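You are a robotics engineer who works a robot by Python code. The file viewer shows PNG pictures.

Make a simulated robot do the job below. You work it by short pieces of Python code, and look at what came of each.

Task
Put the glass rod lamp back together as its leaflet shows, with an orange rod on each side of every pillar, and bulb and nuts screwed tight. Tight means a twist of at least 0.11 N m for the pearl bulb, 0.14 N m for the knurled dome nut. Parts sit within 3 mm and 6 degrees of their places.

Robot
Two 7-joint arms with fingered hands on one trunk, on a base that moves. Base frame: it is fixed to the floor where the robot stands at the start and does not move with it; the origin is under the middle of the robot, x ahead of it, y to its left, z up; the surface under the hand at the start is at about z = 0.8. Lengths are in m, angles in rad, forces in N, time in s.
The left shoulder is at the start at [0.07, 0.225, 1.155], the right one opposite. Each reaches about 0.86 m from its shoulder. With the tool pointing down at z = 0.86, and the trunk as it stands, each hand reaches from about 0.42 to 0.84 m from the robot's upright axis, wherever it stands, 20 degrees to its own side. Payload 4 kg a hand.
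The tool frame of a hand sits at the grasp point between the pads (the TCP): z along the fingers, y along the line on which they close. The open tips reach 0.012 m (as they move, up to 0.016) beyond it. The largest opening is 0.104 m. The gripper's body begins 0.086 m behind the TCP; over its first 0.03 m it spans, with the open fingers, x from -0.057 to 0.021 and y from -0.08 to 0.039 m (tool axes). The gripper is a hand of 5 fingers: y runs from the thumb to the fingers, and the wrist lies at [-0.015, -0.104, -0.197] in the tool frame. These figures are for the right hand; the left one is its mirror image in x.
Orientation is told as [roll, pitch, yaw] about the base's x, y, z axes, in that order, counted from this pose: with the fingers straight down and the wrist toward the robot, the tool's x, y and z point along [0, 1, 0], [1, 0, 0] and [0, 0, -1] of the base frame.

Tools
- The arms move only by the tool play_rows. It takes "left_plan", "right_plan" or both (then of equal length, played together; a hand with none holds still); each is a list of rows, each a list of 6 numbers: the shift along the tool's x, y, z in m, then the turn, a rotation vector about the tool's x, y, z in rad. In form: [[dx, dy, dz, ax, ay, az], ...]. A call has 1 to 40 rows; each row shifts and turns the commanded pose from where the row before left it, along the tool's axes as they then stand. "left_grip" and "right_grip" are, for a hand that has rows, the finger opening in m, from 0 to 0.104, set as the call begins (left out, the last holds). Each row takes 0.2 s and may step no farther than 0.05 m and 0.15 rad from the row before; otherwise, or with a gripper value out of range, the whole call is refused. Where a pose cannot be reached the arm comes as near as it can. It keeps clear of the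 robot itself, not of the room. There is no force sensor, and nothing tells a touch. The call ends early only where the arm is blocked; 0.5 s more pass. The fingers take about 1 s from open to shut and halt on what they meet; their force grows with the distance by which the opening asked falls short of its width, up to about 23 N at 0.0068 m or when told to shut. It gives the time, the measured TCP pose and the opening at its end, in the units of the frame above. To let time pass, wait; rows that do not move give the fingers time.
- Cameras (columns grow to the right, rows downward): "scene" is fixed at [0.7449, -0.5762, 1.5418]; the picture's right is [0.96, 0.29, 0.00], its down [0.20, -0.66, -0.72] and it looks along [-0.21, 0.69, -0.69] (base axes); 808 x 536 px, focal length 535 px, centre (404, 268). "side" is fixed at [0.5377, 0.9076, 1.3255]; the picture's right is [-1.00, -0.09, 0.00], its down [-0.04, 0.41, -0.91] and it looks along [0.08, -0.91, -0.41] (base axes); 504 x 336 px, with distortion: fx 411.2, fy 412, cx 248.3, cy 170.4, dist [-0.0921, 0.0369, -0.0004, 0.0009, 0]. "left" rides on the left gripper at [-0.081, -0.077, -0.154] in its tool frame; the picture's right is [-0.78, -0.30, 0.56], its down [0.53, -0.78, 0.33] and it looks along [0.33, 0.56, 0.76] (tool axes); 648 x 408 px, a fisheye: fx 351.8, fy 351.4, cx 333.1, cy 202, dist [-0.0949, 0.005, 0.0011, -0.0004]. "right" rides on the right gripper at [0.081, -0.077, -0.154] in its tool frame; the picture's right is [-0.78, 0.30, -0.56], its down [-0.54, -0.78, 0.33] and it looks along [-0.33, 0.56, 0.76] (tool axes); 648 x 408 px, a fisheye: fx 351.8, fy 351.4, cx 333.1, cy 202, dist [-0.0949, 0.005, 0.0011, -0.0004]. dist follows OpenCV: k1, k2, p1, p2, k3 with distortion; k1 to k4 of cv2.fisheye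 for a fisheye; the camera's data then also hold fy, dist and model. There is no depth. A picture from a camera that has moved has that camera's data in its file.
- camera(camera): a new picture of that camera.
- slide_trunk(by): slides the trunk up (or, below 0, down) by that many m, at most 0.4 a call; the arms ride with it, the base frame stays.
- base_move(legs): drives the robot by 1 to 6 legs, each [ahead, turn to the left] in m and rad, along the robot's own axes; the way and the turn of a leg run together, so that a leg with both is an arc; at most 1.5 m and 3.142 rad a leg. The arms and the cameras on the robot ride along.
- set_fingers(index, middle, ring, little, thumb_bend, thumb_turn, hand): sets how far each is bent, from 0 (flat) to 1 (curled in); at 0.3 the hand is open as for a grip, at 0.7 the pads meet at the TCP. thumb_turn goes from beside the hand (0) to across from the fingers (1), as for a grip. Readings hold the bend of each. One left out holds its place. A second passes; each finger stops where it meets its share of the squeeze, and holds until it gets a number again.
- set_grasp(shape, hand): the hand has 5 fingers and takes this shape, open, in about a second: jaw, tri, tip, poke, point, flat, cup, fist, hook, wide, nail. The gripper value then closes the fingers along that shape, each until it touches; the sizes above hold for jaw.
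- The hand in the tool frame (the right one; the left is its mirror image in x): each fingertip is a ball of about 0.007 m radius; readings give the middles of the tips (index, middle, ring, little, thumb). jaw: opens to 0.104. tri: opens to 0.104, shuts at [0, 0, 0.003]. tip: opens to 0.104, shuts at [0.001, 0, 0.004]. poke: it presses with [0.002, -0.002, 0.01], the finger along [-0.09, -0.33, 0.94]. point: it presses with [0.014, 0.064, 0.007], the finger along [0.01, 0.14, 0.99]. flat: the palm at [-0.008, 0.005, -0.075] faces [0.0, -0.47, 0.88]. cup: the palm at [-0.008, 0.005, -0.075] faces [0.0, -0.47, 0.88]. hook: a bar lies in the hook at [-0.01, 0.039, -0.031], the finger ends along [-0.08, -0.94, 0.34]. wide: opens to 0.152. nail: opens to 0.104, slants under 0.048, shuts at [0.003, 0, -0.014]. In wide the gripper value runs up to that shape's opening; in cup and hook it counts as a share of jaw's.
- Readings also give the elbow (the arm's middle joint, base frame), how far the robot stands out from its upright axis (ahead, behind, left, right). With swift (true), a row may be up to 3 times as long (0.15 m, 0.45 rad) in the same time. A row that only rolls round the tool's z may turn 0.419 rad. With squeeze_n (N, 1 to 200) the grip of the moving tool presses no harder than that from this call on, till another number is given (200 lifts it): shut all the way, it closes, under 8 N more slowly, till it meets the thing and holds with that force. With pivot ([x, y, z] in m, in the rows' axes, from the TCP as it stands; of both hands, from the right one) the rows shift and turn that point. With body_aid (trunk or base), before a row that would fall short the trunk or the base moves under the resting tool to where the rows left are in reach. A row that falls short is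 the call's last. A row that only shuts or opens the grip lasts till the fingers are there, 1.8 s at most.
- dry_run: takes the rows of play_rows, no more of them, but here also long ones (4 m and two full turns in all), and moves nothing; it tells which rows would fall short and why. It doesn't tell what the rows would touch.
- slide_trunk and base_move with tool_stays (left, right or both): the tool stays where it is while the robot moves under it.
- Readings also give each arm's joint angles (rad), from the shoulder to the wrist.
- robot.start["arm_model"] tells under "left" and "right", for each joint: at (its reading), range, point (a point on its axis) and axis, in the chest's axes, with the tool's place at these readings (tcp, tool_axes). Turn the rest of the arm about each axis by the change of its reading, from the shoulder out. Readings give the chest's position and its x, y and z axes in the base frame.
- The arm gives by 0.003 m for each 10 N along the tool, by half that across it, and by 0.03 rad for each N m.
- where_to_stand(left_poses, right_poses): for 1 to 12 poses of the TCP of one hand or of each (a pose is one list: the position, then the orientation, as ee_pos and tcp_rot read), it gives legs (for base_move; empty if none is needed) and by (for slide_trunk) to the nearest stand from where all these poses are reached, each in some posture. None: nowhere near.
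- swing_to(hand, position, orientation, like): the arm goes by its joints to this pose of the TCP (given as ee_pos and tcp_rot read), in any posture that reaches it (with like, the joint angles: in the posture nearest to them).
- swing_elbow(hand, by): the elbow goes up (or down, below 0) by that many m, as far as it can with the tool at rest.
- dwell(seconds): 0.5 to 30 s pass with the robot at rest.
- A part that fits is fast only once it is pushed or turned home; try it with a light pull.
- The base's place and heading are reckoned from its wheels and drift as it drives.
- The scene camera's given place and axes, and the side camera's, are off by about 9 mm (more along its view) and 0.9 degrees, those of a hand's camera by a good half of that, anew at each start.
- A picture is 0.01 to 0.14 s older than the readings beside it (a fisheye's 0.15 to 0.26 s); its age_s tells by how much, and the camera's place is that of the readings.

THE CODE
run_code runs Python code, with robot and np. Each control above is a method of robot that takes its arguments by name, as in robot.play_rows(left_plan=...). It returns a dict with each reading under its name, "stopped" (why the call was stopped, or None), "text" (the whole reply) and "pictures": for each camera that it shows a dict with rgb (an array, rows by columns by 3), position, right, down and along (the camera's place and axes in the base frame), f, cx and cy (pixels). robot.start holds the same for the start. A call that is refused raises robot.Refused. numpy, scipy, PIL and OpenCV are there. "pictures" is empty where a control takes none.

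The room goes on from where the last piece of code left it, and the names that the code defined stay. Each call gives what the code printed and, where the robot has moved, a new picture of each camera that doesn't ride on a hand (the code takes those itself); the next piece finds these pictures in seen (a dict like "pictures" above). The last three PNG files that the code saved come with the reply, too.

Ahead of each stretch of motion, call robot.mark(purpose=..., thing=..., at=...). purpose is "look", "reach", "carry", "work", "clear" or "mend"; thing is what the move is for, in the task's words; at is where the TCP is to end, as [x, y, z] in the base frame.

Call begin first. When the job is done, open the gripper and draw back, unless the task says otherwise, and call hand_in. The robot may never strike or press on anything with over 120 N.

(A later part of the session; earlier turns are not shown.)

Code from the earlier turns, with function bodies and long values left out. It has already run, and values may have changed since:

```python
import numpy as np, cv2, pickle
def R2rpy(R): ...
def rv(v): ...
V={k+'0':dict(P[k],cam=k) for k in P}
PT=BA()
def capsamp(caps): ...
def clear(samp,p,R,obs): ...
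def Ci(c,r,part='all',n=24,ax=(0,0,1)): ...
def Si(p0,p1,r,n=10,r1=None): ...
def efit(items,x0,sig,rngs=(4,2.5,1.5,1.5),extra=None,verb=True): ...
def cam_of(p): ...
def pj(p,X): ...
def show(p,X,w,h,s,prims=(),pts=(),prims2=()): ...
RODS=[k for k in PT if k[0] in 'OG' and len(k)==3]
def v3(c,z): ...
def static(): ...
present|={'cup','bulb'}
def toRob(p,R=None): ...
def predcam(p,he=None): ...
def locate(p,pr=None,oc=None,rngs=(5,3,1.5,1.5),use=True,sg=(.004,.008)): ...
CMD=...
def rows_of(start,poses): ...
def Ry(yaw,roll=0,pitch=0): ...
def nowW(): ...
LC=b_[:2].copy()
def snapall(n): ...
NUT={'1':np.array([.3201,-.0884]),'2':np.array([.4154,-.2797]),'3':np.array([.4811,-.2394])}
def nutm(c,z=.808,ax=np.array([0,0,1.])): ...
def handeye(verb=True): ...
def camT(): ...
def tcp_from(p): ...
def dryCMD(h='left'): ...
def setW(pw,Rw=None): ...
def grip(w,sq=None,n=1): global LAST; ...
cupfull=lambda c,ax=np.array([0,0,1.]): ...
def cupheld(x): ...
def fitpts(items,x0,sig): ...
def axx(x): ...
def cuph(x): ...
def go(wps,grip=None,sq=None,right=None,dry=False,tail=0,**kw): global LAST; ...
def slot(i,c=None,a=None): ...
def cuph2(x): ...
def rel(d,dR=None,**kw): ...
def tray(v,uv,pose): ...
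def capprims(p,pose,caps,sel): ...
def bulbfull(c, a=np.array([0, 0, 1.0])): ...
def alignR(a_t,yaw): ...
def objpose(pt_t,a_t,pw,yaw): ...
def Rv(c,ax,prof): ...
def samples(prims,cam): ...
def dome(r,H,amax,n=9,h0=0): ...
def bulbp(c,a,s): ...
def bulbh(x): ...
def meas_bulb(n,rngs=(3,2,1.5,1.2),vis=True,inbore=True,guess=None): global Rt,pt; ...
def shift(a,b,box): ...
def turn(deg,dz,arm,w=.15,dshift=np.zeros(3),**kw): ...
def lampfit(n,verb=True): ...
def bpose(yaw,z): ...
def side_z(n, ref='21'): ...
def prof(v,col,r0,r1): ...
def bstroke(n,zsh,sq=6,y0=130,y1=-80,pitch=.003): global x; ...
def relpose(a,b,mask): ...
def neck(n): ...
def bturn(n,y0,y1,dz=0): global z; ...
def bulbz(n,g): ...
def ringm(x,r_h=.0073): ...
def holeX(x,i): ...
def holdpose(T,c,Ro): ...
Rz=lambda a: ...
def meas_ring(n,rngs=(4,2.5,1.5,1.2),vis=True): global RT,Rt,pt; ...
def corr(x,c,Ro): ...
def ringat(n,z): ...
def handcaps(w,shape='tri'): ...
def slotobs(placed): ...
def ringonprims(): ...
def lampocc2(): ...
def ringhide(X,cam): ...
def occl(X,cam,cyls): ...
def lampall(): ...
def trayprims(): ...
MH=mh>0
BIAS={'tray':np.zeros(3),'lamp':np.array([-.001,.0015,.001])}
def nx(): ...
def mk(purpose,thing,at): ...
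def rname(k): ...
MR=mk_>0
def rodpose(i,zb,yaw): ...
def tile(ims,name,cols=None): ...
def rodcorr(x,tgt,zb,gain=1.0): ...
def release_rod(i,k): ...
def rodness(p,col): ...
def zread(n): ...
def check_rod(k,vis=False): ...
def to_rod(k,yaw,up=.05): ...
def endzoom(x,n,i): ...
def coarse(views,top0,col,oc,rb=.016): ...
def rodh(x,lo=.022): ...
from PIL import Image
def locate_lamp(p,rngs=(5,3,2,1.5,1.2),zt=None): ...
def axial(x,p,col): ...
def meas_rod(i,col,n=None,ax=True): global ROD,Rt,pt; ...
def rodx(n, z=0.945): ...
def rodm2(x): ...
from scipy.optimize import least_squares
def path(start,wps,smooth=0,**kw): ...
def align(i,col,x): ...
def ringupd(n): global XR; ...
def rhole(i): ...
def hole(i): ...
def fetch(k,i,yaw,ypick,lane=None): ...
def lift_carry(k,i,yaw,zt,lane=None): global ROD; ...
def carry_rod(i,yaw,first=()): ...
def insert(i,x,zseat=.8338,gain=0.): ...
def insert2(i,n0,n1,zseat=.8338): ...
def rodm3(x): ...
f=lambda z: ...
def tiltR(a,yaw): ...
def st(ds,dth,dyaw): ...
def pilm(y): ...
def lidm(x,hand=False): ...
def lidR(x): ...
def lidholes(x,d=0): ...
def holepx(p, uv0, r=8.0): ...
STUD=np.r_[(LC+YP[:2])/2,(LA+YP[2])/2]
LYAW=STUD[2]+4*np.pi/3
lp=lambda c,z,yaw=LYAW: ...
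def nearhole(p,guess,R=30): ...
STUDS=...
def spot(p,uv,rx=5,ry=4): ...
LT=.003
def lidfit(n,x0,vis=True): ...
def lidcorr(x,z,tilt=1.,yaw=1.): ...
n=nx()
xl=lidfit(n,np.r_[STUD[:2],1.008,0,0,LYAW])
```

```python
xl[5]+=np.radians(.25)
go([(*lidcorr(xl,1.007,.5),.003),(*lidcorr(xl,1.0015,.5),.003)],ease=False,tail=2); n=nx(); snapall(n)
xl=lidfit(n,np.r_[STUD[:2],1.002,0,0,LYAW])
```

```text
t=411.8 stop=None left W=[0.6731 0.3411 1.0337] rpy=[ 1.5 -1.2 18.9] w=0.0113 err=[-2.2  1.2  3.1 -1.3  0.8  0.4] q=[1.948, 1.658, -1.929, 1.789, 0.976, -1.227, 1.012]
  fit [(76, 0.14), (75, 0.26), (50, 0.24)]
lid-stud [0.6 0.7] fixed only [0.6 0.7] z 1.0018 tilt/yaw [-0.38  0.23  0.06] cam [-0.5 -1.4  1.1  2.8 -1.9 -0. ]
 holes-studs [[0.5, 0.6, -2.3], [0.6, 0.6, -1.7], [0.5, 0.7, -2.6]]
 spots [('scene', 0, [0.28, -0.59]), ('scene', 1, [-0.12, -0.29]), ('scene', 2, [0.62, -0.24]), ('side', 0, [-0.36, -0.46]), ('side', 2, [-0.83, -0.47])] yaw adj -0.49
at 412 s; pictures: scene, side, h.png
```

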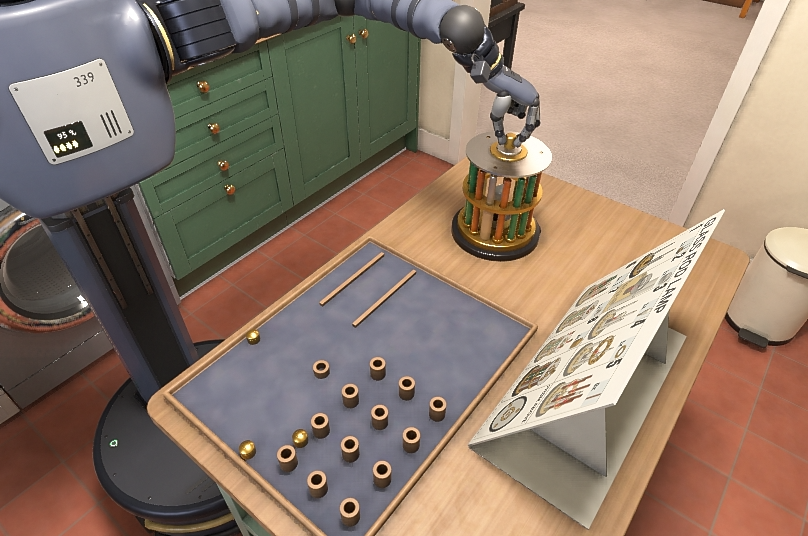

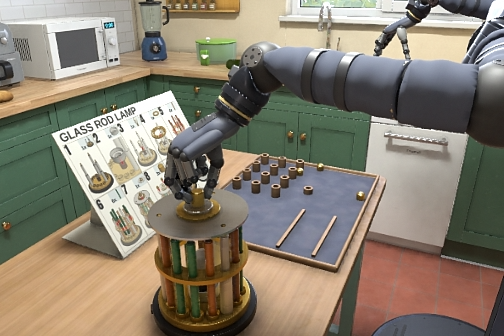

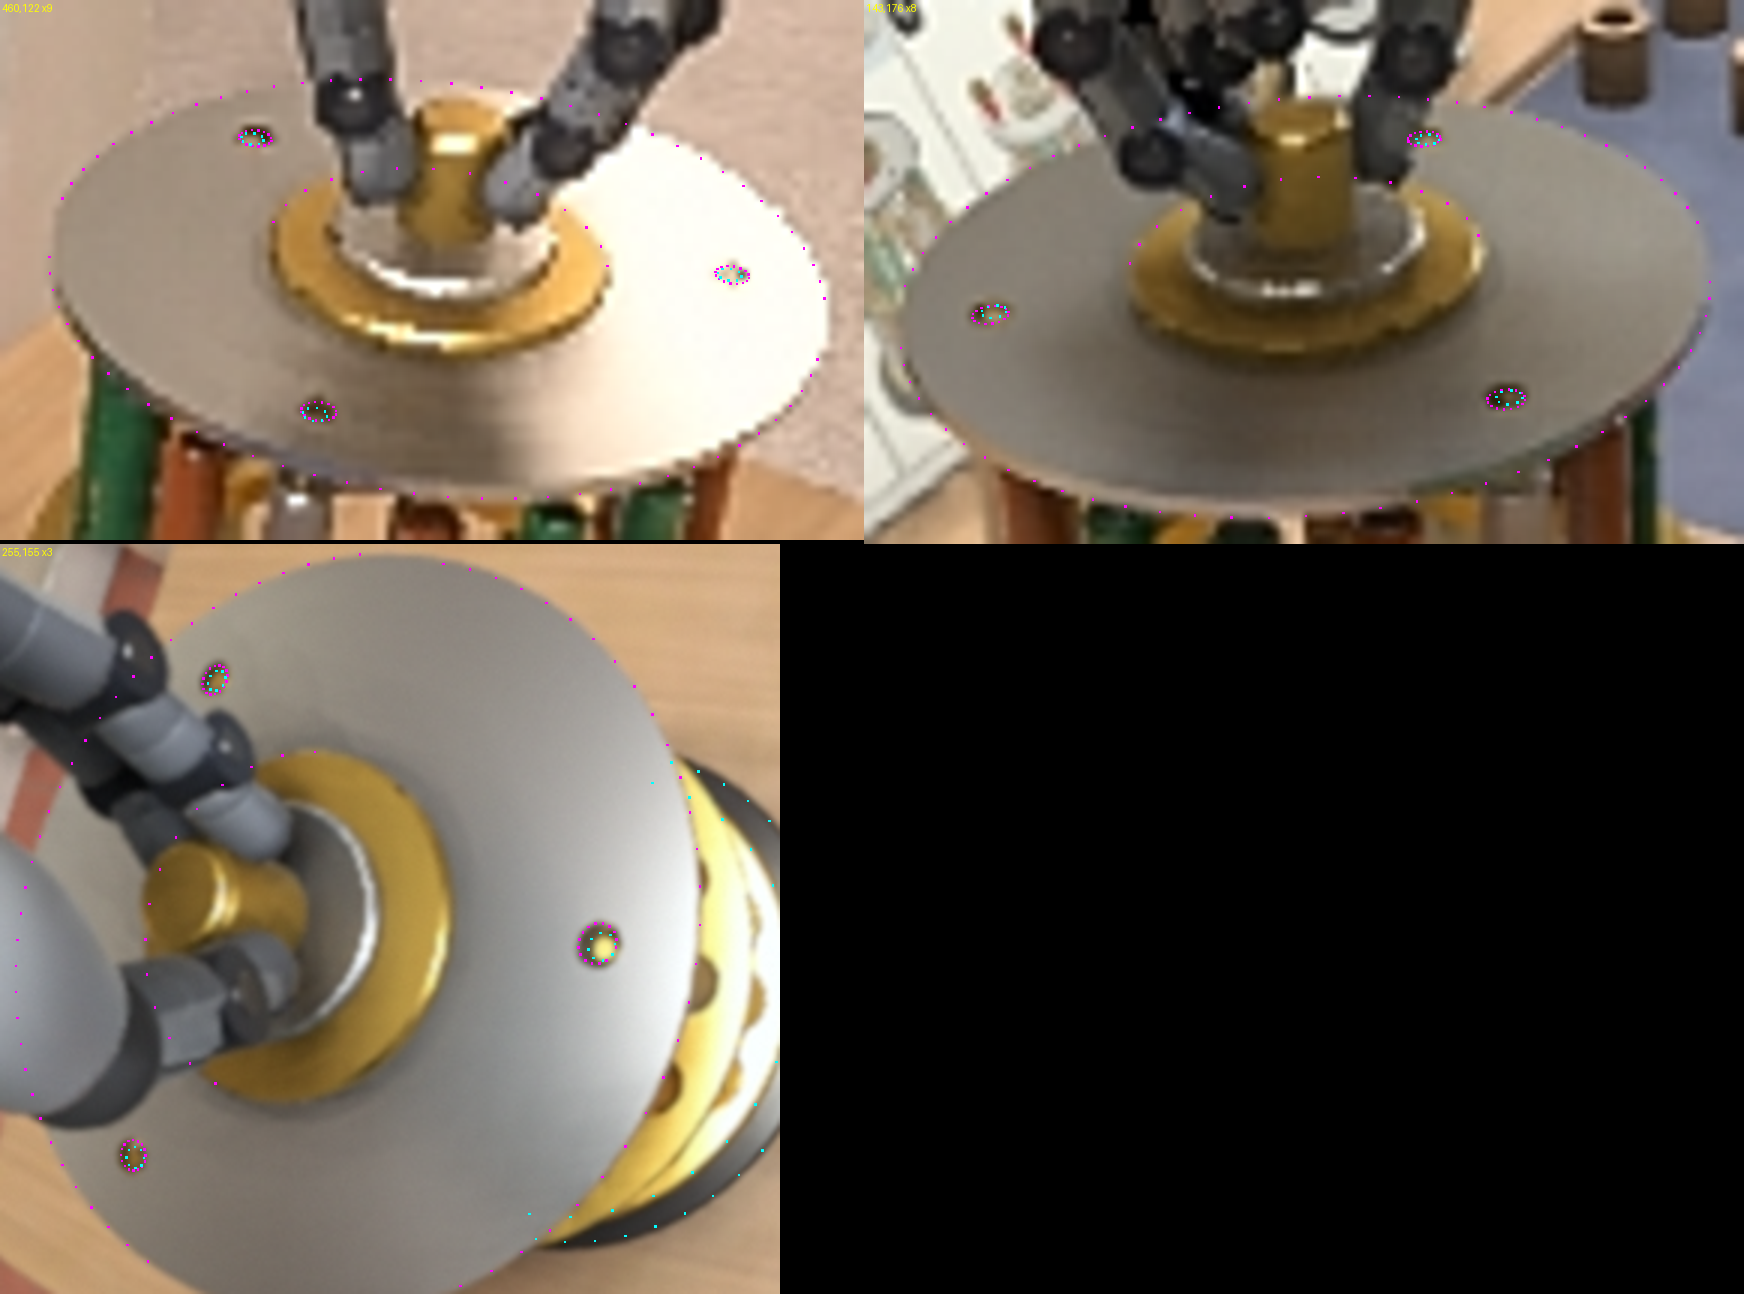

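```python
pc,Rc_=nowW(); mk('carry','lid',pc-[0,0,.0145])
go([(pc+[-.0004,-.0005,-.010],Rc_,.005),(pc+[-.0004,-.0005,-.0148],Rc_,.0025)],tail=2); n=nx(); snapall(n)
xl=lidfit(n,np.r_[STUD[:2],.987,0,0,LYAW])
```

```text
t=413.3 stop=None left W=[0.6723 0.3399 1.0189] rpy=[ 1.3 -1.3 18.9] w=0.0117 err=[-2.6  0.6  3.1 -4.4 -2.4  0.3] q=[1.92, 1.656, -1.946, 1.789, 0.958, -1.19, 1.04]
  fit [(74, 0.22), (76, 0.18), (42, 0.15)]
lid-stud [ 0.1 -0.3] fixed only [ 0.1 -0.4] z 0.9888 tilt/yaw [ 0.2  -0.29 -0.26] cam [ 0.  -1.3  0.8  2.3 -2.  -0.1]
 holes-studs [[0.3, -0.1, -15.3], [-0.2, -0.3, -15.5], [0.2, -0.6, -14.8]]
 spots [('scene', 2, [0.63, -1.62]), ('side', 0, [-0.26, -1.07]), ('side', 1, [1.24, -2.14]), ('side', 2, [-0.69, -1.45])] yaw adj -0.5
at 413 s; pictures: scene, side, h.png
```

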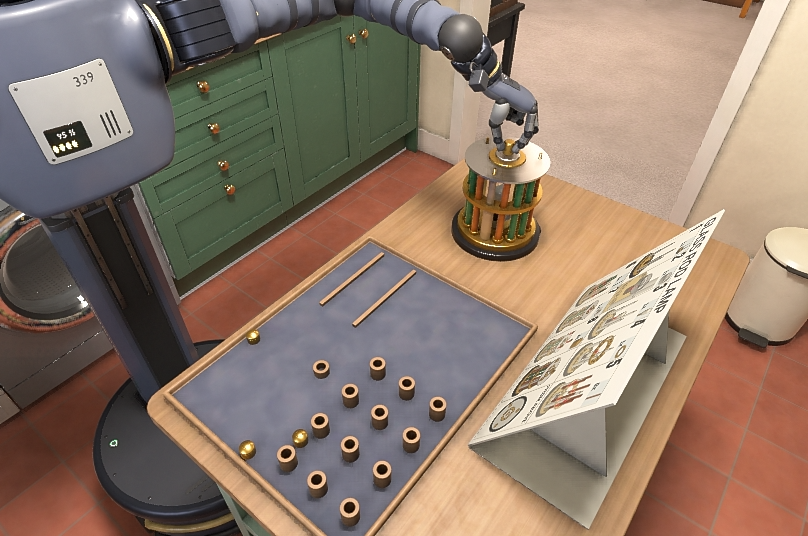

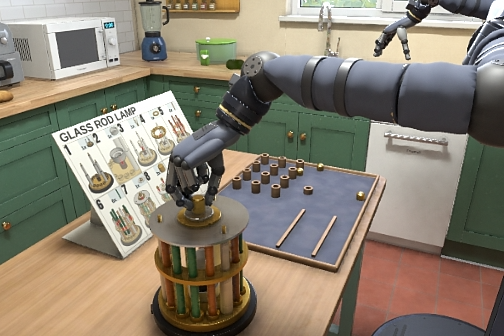

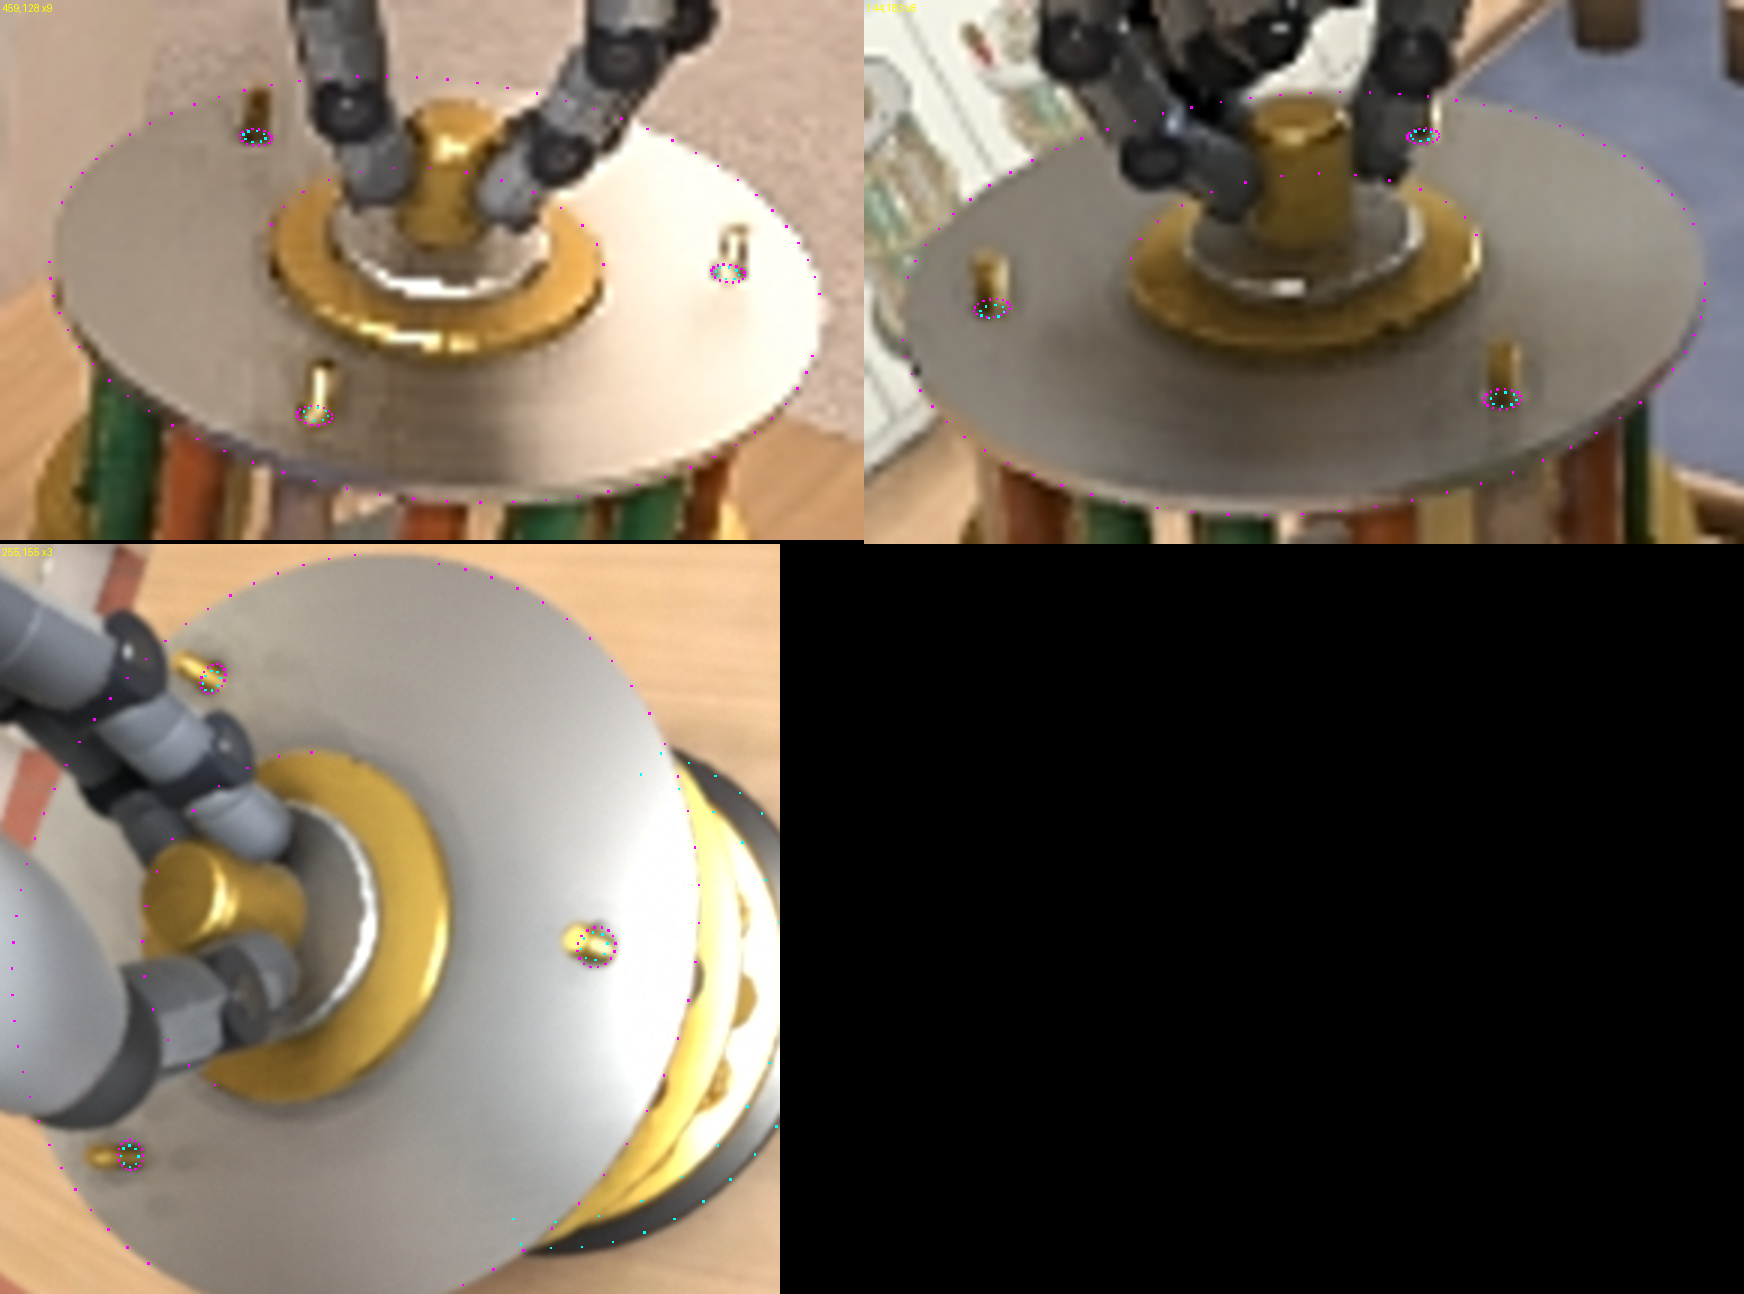

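```python
present.add('lidon'); XL=xl.copy()
sc=V['scene'+n]; sd_=V['side'+n]
tile([show(sc,v3(NUT[k],.815),70,60,8,nutm(NUT[k])+[Ci(v3(NUT[k],.827),.003,'all',6)]) for k in '123']+[show(sd_,v3(NUT[k],.815),56,40,10,nutm(NUT[k])) for k in '123'],'s.png',3)
def backp(p,uv,z): return least_squares(lambda q:pj(p,np.array([[q[0],q[1],z]]))[0]-uv,[.5,0]).x
Image.fromarray(sc['rgb']).crop((130,220,560,536)).resize((1720,1264),Image.LANCZOS).save('l.png')
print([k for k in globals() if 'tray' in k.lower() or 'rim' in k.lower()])
```

```text
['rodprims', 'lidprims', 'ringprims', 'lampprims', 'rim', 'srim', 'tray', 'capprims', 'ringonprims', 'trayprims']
at 413 s; pictures: s.png, l.png
```

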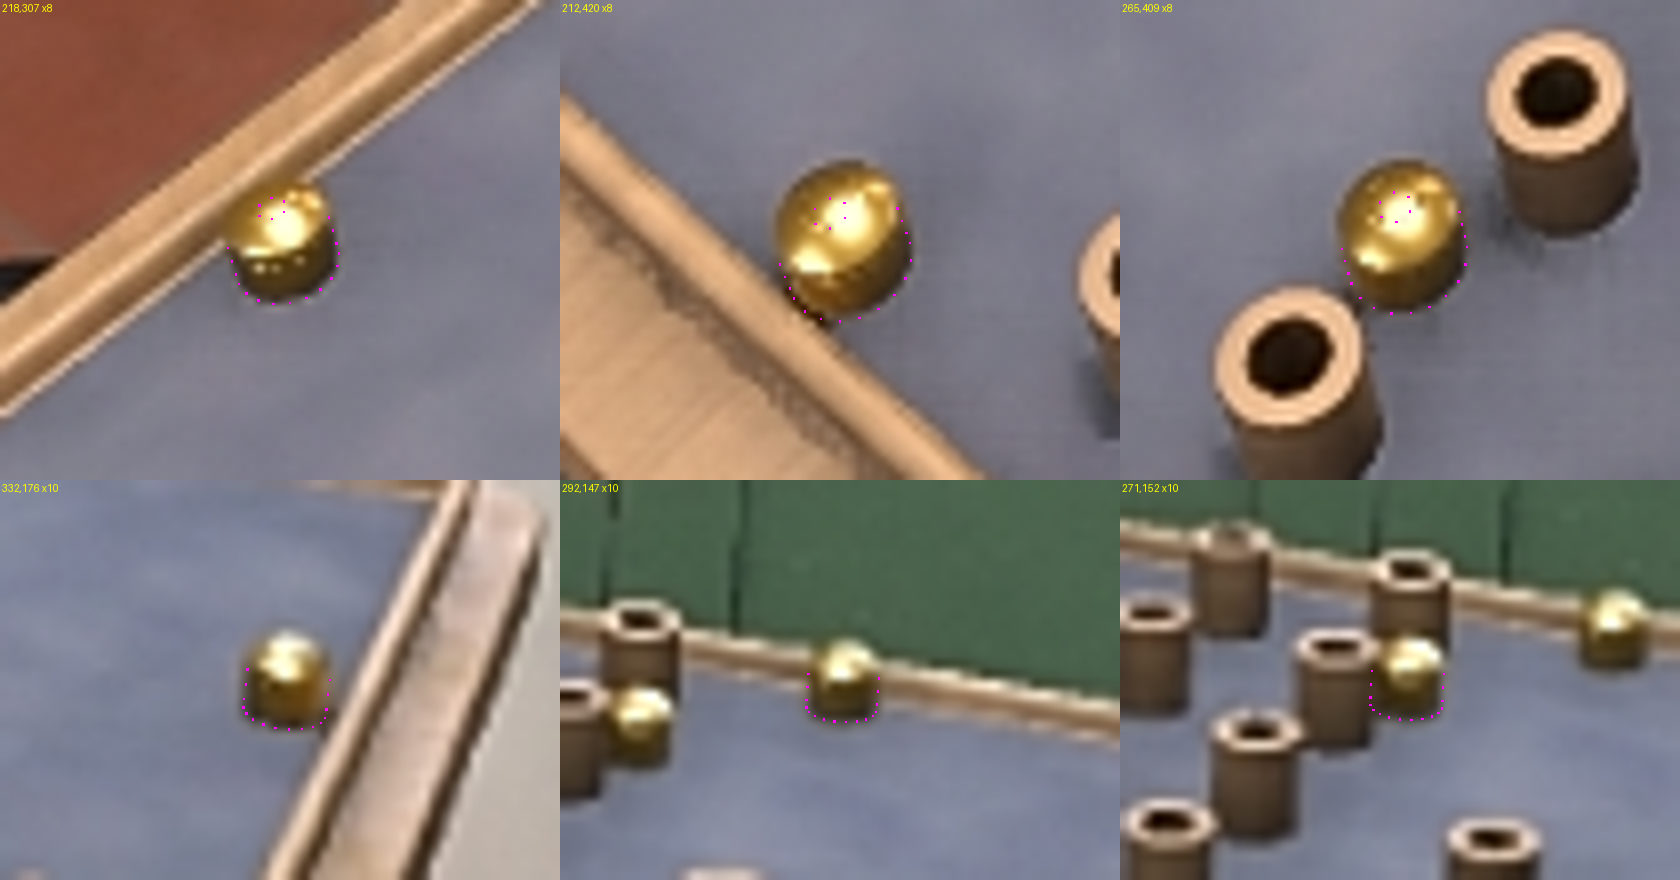

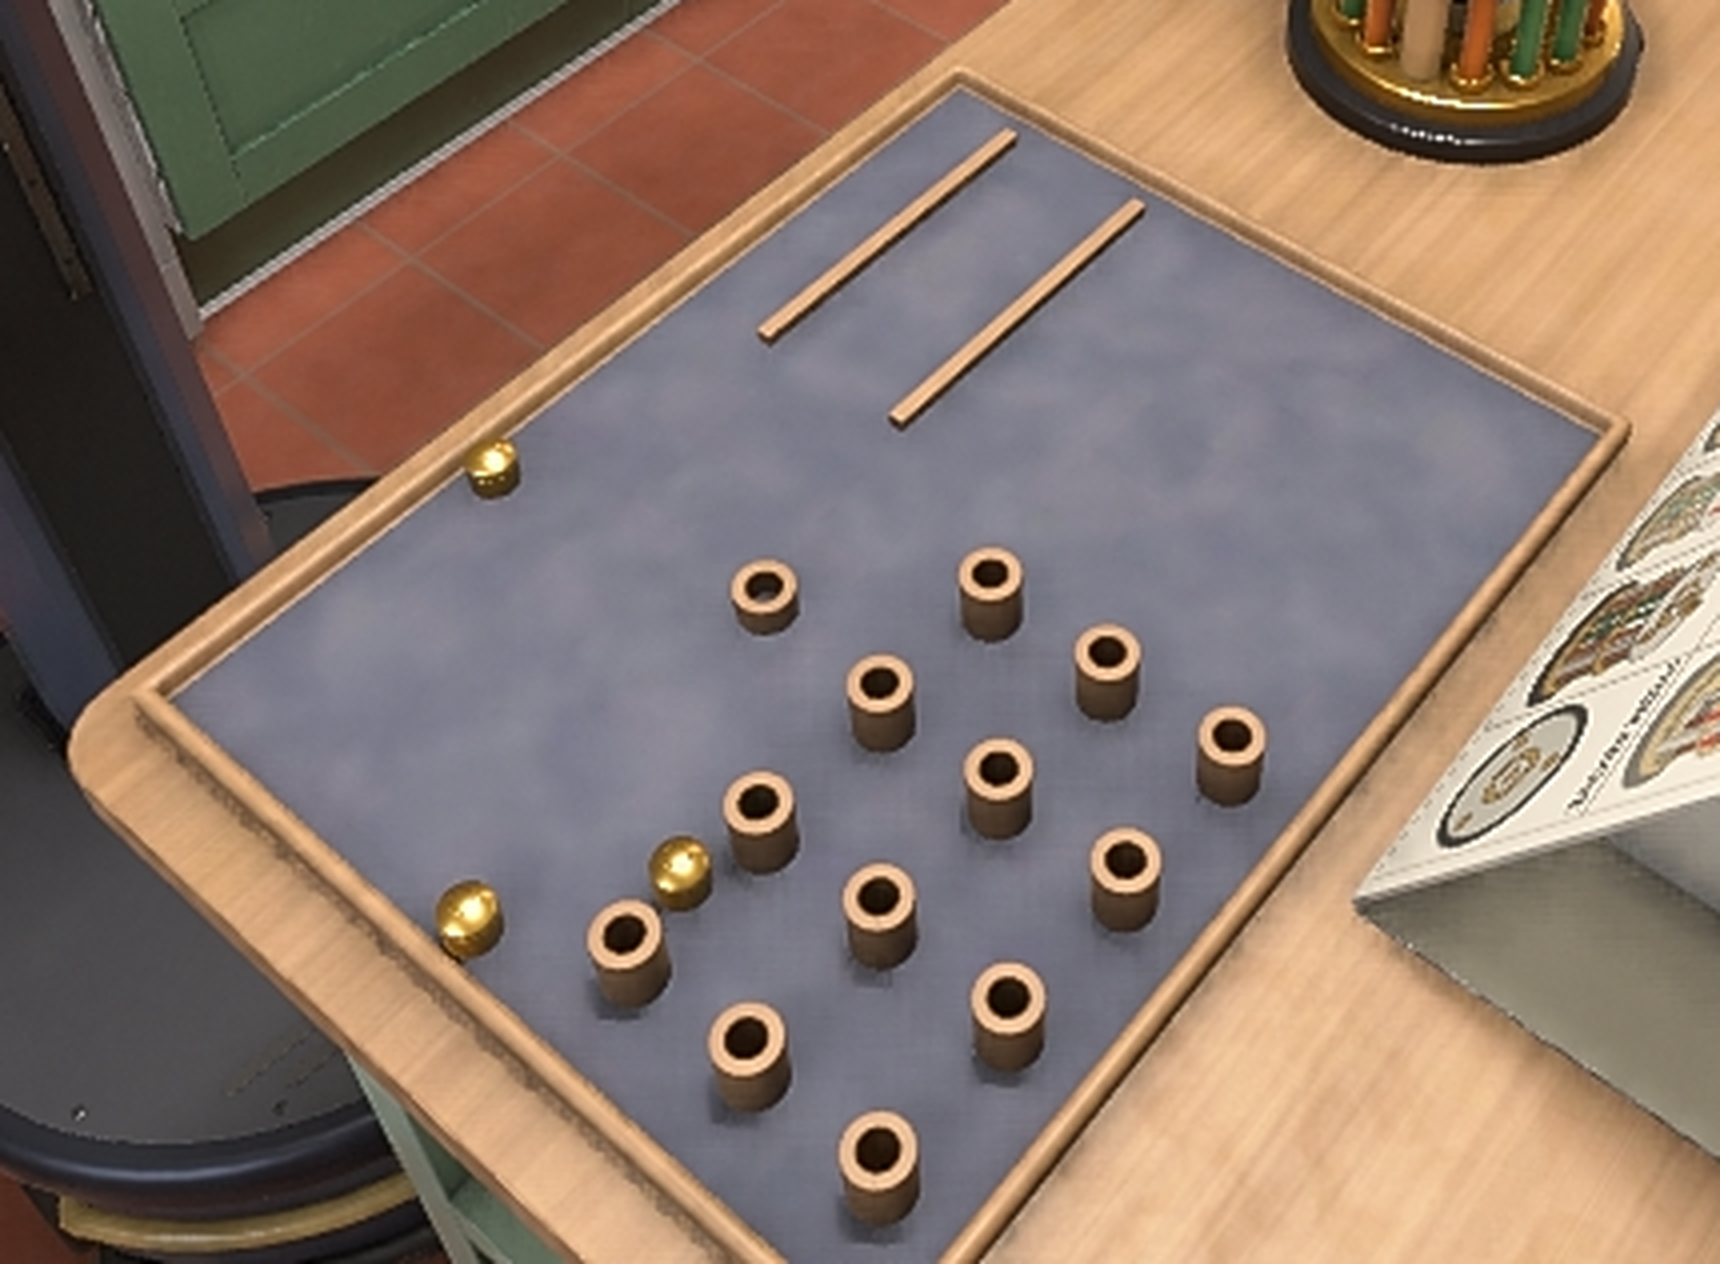

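```python
cs=[(368.8,238.2),(165.8,393),(535.5,326.3),(321,536)]
for z in (.816,.82): print([np.round(backp(sc,np.array(c),z),4) for c in cs])
C=[backp(sc,np.array(c),.817) for c in cs]
rimo=[]
for a_,b_ in ((C[1],C[0]),(C[1],C[3])):
    for t in np.linspace(0,1,120): q=a_+(b_-a_)*t; rimo.append(('rim',q[0],q[1],.0045,.819))
    d=(b_-a_)/np.linalg.norm(b_-a_); print('rim az',np.degrees(np.arctan2(d[1],d[0])),{k:round(abs(d[0]*(NUT[k]-a_)[1]-d[1]*(NUT[k]-a_)[0]),4) for k in NUT})
show(sd_,v3(NUT['1'],.815),120,80,8,[Ci(v3([o[1],o[2]],.817),.0003,'all',1) for o in rimo]).save('s.png')
hold=[(k,*PT[k][:2],.0125,.834) for k in RODS]
SO=capsamp(handcaps(.029)); SC=capsamp(handcaps(.018))
pc,Rc_=nowW()
for k in '321':
    obn=[o for o in rimo if np.hypot(o[1]-NUT[k][0],o[2]-NUT[k][1])<.08]+hold
    for yw in range(-130,90,15):
        g=v3(NUT[k],.8205); c=clear(SO,g,Ry(yw),obn)
        if c[0]>.001:
            P_=path(CMD['left'],[toRob(*q) for q in [(pc+[0,0,.04],Rc_),(v3([.58,0],1.0),Ry(yw/2)),(g+[0,0,.08],Ry(yw)),(g,Ry(yw))]],v=.06,w=.2)
            t=robot.dry_run(left_plan=rows_of(CMD['left'],P_))['text']; print(k,yw,c,t[:110].replace('\n',' '))
```

```text
[array([0.421 , 0.2238]), array([ 0.2439, -0.2316]), array([0.7876, 0.0868]), array([ 0.5657, -0.3568])]
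[array([0.4227, 0.2195]), array([ 0.2466, -0.2335]), array([0.7874, 0.0831]), array([ 0.5667, -0.3581])]
rim az 68.76130577331766 {'1': np.float64(0.0183), '2': np.float64(0.1764), '3': np.float64(0.2231)}
rim az -21.26084184370754 {'1': np.float64(0.1613), '2': np.float64(0.0176), '3': np.float64(0.079)}
3 -25 (0.0061, 'm3', 'G20') every row is in reach left fingertips at the last pose, as now bent (base frame): [[0.487, -0.254, 0.815], [0.
1 -100 (0.0013, 't3', 'rim') every row is in reach left fingertips at the last pose, as now bent (base frame): [[0.313, -0.098, 0.814], [0.
at 413 s; pictures: scene, side, s.png
```

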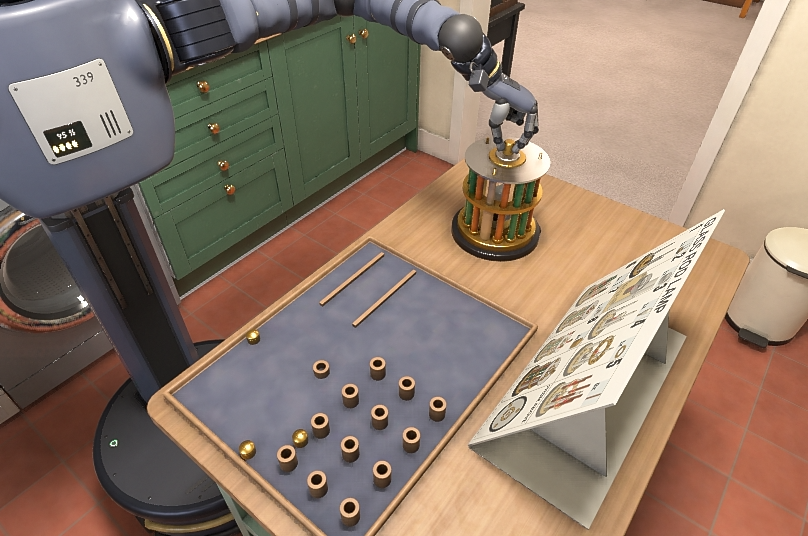

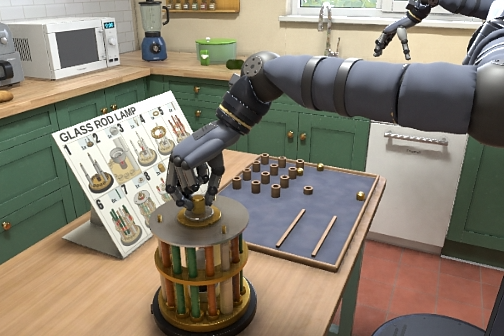

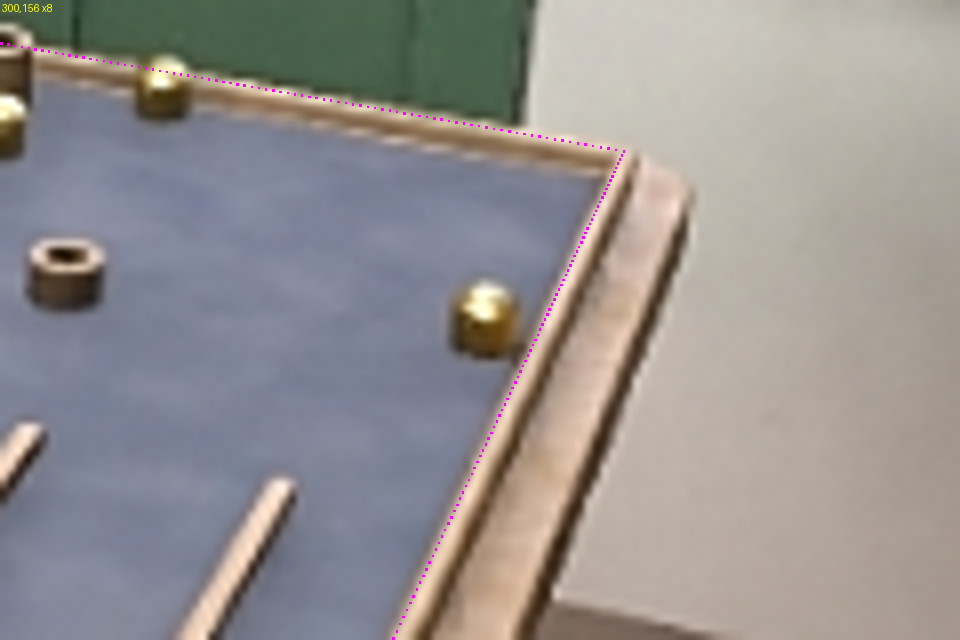

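```python
for k,rng,away in (('3',range(-40,-5,5),0*np.ones(2)),('2',range(-25,5,4),np.array([.363,.932])),('1',list(range(-112,-85,4))+list(range(46,74,4)),np.array([.932,-.363]))):
    obn=[o for o in rimo if np.hypot(o[1]-NUT[k][0],o[2]-NUT[k][1])<.08]+hold
    print(k,[(yw,clear(SO,v3(NUT[k]+.002*away,.8205),Ry(yw),obn)[:2],clear(SC,v3(NUT[k]+.002*away,.8205),Ry(yw),obn)[0]) for yw in rng])
def lidobs(nuts=()): return [('brass',*STUD[:2],.036,.9888+.0045),('silver',*STUD[:2],.0245,.9888+.012),('knob',*STUD[:2],.0108,.9888+.036)]+[('nut',*STUDS[j][:2],.011,1.009) for j in nuts]
for j in range(3):
    print(j,STUDS[j],min((clear(SO,v3(STUDS[j],1.0015),Ry(yw),lidobs()),yw) for yw in range(-90,140,5)),min((clear(SC,v3(STUDS[j],1.0015),Ry(yw),lidobs()),yw) for yw in range(-90,140,5)))
    for y0,y1 in ((130,-90),(145,-105)):
        wps=[(v3(STUDS[j],1.05),Ry(60)),(v3(STUDS[j],1.02),Ry(y0))]+[(v3(STUDS[j],1.003),Ry(yw)) for yw in np.linspace(y0,y1,9)]
        P_=path(CMD['left'],[toRob(*q) for q in wps],v=.06,w=.2); print('   ',y0,y1,len(P_),robot.dry_run(left_plan=rows_of(CMD['left'],P_))['text'][:200].split('\n')[0])
for yw in (58,-100):
    g=v3(NUT['1'],.8205); P_=path(CMD['left'],[toRob(*q) for q in [(pc+[0,0,.04],Rc_),(v3([.55,0],.95),Ry(yw/2)),(g+[0.03,0,.06],Ry(yw)),(g,Ry(yw))]],v=.06,w=.2)
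    print(yw,robot.dry_run(left_plan=rows_of(CMD['left'],P_))['text'][:700])
```

```text
3 [(-40, (0.0002, 'i2'), -0.0005), (-35, (0.0028, 'i2'), 0.0016), (-30, (0.0049, 'i3'), 0.0037), (-25, (0.0061, 'm3'), 0.0041), (-20, (0.004, 'm3'), 0.0026), (-15, (0.002, 'm3'), 0.0011), (-10, (-0.0, 'm3'), -0.0005)]
2 [(-25, (-0.0023, 'i3'), -0.0019), (-21, (-0.0008, 'i3'), -0.0008), (-17, (0.0008, 'i3'), 0.0003), (-13, (0.0023, 'i3'), 0.0015), (-9, (0.0021, 't3'), 0.0027), (-5, (0.0006, 't3'), 0.002), (-1, (-0.0009, 't3'), 0.0008), (3, (-0.0023, 't3'), -0.0003)]
1 [(-112, (-0.0005, 'i3'), -0.0004), (-108, (0.001, 'i3'), 0.0008), (-104, (0.0026, 'i3'), 0.0019), (-100, (0.0032, 't3'), 0.0031), (-96, (0.0017, 't3'), 0.0031), (-92, (0.0002, 't3'), 0.0019), (-88, (-0.0013, 't3'), 0.0008), (46, (-0.001, 't3'), 0.001), (50, (0.0005, 't3'), 0.0022), (54, (0.0021, 't3'), 0.0034), (58, (0.0036, 't3'), 0.003), (62, (0.0024, 'm3'), 0.0018), (66, (0.0008, 'm3'), 0.0005), (70, (-0.0009, 'm3'), -0.0009)]
0 [0.6228 0.3863 1.001 ] ((-0.0007, 'i3', 'brass'), -20) ((0.0021, 'm2', 'silver'), -60)
    130 -90 31 every row is in reach
    145 -105 35 every row is in reach
1 [0.6558 0.2804 1.001 ] ((-0.0007, 'i3', 'brass'), 100) ((0.0021, 'm2', 'silver'), 60)
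    130 -90 31 every row is in reach
    145 -105 35 every row is in reach
2 [0.731 0.362 1.001] ((0.0003, 't3', 'brass'), 15) ((0.0046, 't3', 'brass'), 15)
    130 -90 31 left hand would fall short: row 31 (row 31: the arm is stretched; short by 0.002 m and 0.122 rad; no clear posture reaches the last pose from here; it does with the base 0.2 m ahead and 0.0 to the lef
    145 -105 35 left hand would fall short: row 12, 13, 33, 34, 35 (row 12: joint 4 at its end (1 is at the shoulder); short by 0.012 m and 0.157 rad; no clear posture reaches the last pose from here; it does with th
58 left hand would fall short: row 11, 12, 13 (row 11: joint 6, 7 at its end (1 is at the shoulder); short by 0.044 m and 0.105 rad; another posture of the arm reaches the last pose; with body_aid the robot looks for a place from which the rows are in reach)
left fingertips at the last pose, as now bent (base frame): [[0.336, -0.088, 0.814], [0.323, -0.075, 0.814], [0.3, -0.081, 0.884], [0.289, -0.076, 0.888], [0.314, -0.105, 0.815]]
-100 every row is in reach
left fingertips at the last pose, as now bent (base frame): [[0.313, -0.098, 0.814], [0.329, -0.105, 0.814], [0.349, -0.091, 0.884], [0.361, -0.091, 0.888], [0.327, -0.074, 0.815]]
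at 413 s; pictures: scene, side
```

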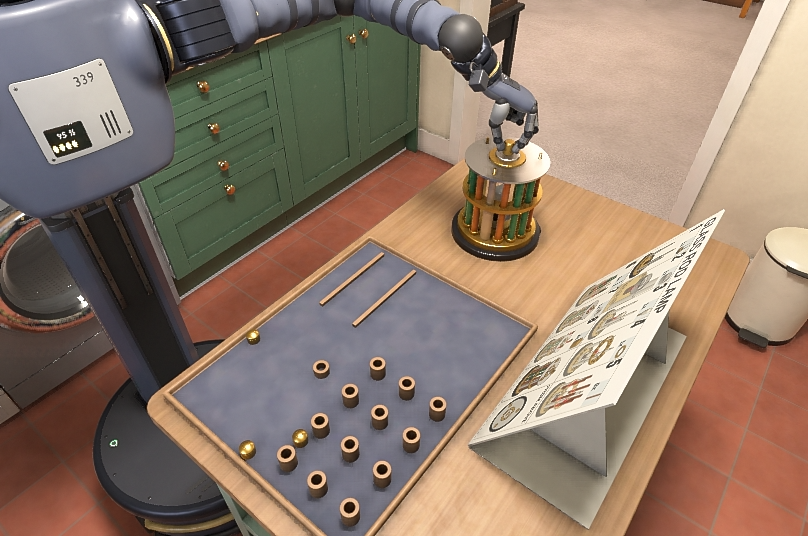

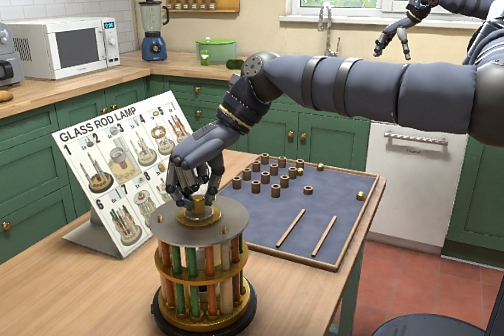

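```python
mk('clear','lid',pc+[0,0,.04]); grip(.036)
def nutmodel(x,r=.011):
    a=axx(x); c=x[:3]
    return [Ci(c+.0005*a,r-.0003,'near',14,a),Si(c+.002*a,c+.011*a,r,4)]
def to_nut(k,yaw,off=np.zeros(2),via=None):
    pc,Rc_=nowW(); y0=np.degrees(R2rpy(Rc_)[2]); Rg=Ry(yaw); g=v3(NUT[k]+off,.8205)-BIAS['tray']; mk('reach','knurled dome nut',g)
    mid=v3((pc[:2]+g[:2])/2,.99) if via is None else np.array(via); mid[0]=max(mid[0],.55)
    u=(mid[:2]-pc[:2]); u/=np.linalg.norm(u)
    go([(pc+[0,0,.02],Rc_,.015),(v3(pc,1.062),Rc_,.03),(v3(pc[:2]+.13*u,1.06),Ry(y0+(yaw-y0)*.25)),(mid,Ry((y0+yaw)/2)),(g+[0,0,.08],Rg),(g+[0,0,.03],Rg,.02)],grip=.029,v=.045,w=.14,tail=2)
    n=nx(); snapall(n); return n
n=to_nut('3',-26)
p=V['left'+n]; p['mask']=MH; pr,oc=trayprims(); locate(p,pr,oc,rngs=(4,2.5,1.5,1.2),sg=(.0008,.0008),use=False); pt,Rt=tcp_from(p)
print('nut in tool',np.round(1000*(v3(NUT['3'],.8165)-pt)@Rt,1),'z',pt[2],zread(n),'bias',np.round(1000*(pt-nowW()[0]),1))
tile([show(p,(400,250),260,240,4,pr,prims2=nutm(NUT['3'])),show(p,v3(NUT['3'],.818),60,60,12)],'h.png')
xl=XL.copy(); y,sd=efit([(V[v+n],(lambda y,q=V[v+n]:(*cam_of(q),lidm(y))),None) for v in ('side','scene')],xl,[.003]*3+[.05,.05,.0001],(3,2,1.5,1.2)); print(1000*(y[:2]-STUD[:2]),y[2],np.degrees(y[3:5])); XL=y; NLID=n
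tile([show(V['scene'+n],v3(LC,.99),100,80,9),show(V['side'+n],v3(LC,.99),120,90,8)],'s.png')
```

```text
t=415.0 stop=None left W=[0.6731 0.3401 1.0182] rpy=[ 1.4 -1.3 18.9] w=0.0347 err=[-1.8  0.8  2.4 -1.6 -1.4  0.4] q=[1.918, 1.656, -1.948, 1.789, 0.956, -1.189, 1.042]
  tips [[-0.0094, 0.0247, 0.0037], [0.009, 0.0251, 0.0037], [0.0243, -0.0058, -0.056], [0.0378, -0.0083, -0.0621], [-0.0005, -0.0256, 0.003]] [0.56, 0.56, 0.96, 0.96, 0.56, 1.0]
t=419.6 stop=None left W=[ 0.4816 -0.2383  0.8505] rpy=[  0.2  -0.2 -26. ] w=0.0267 err=[-1.   0.7  1.   2.1 -4.5 -0.3] q=[1.464, 0.243, -2.032, 1.658, 0.691, -1.152, 1.801]
  fit [(30, 0.22)]
nut in tool [-0.1  0.3 33.1] z 0.8496235823395135 0.8498637491368767 bias [-1.8 -0.2  0.1]
  fit [(80, 0.23), (77, 0.25)]
[ 0.0019 -0.3372] 0.9891224189007063 [-0.0011 -0.3572]
at 420 s; pictures: scene, side, h.png, s.png
```

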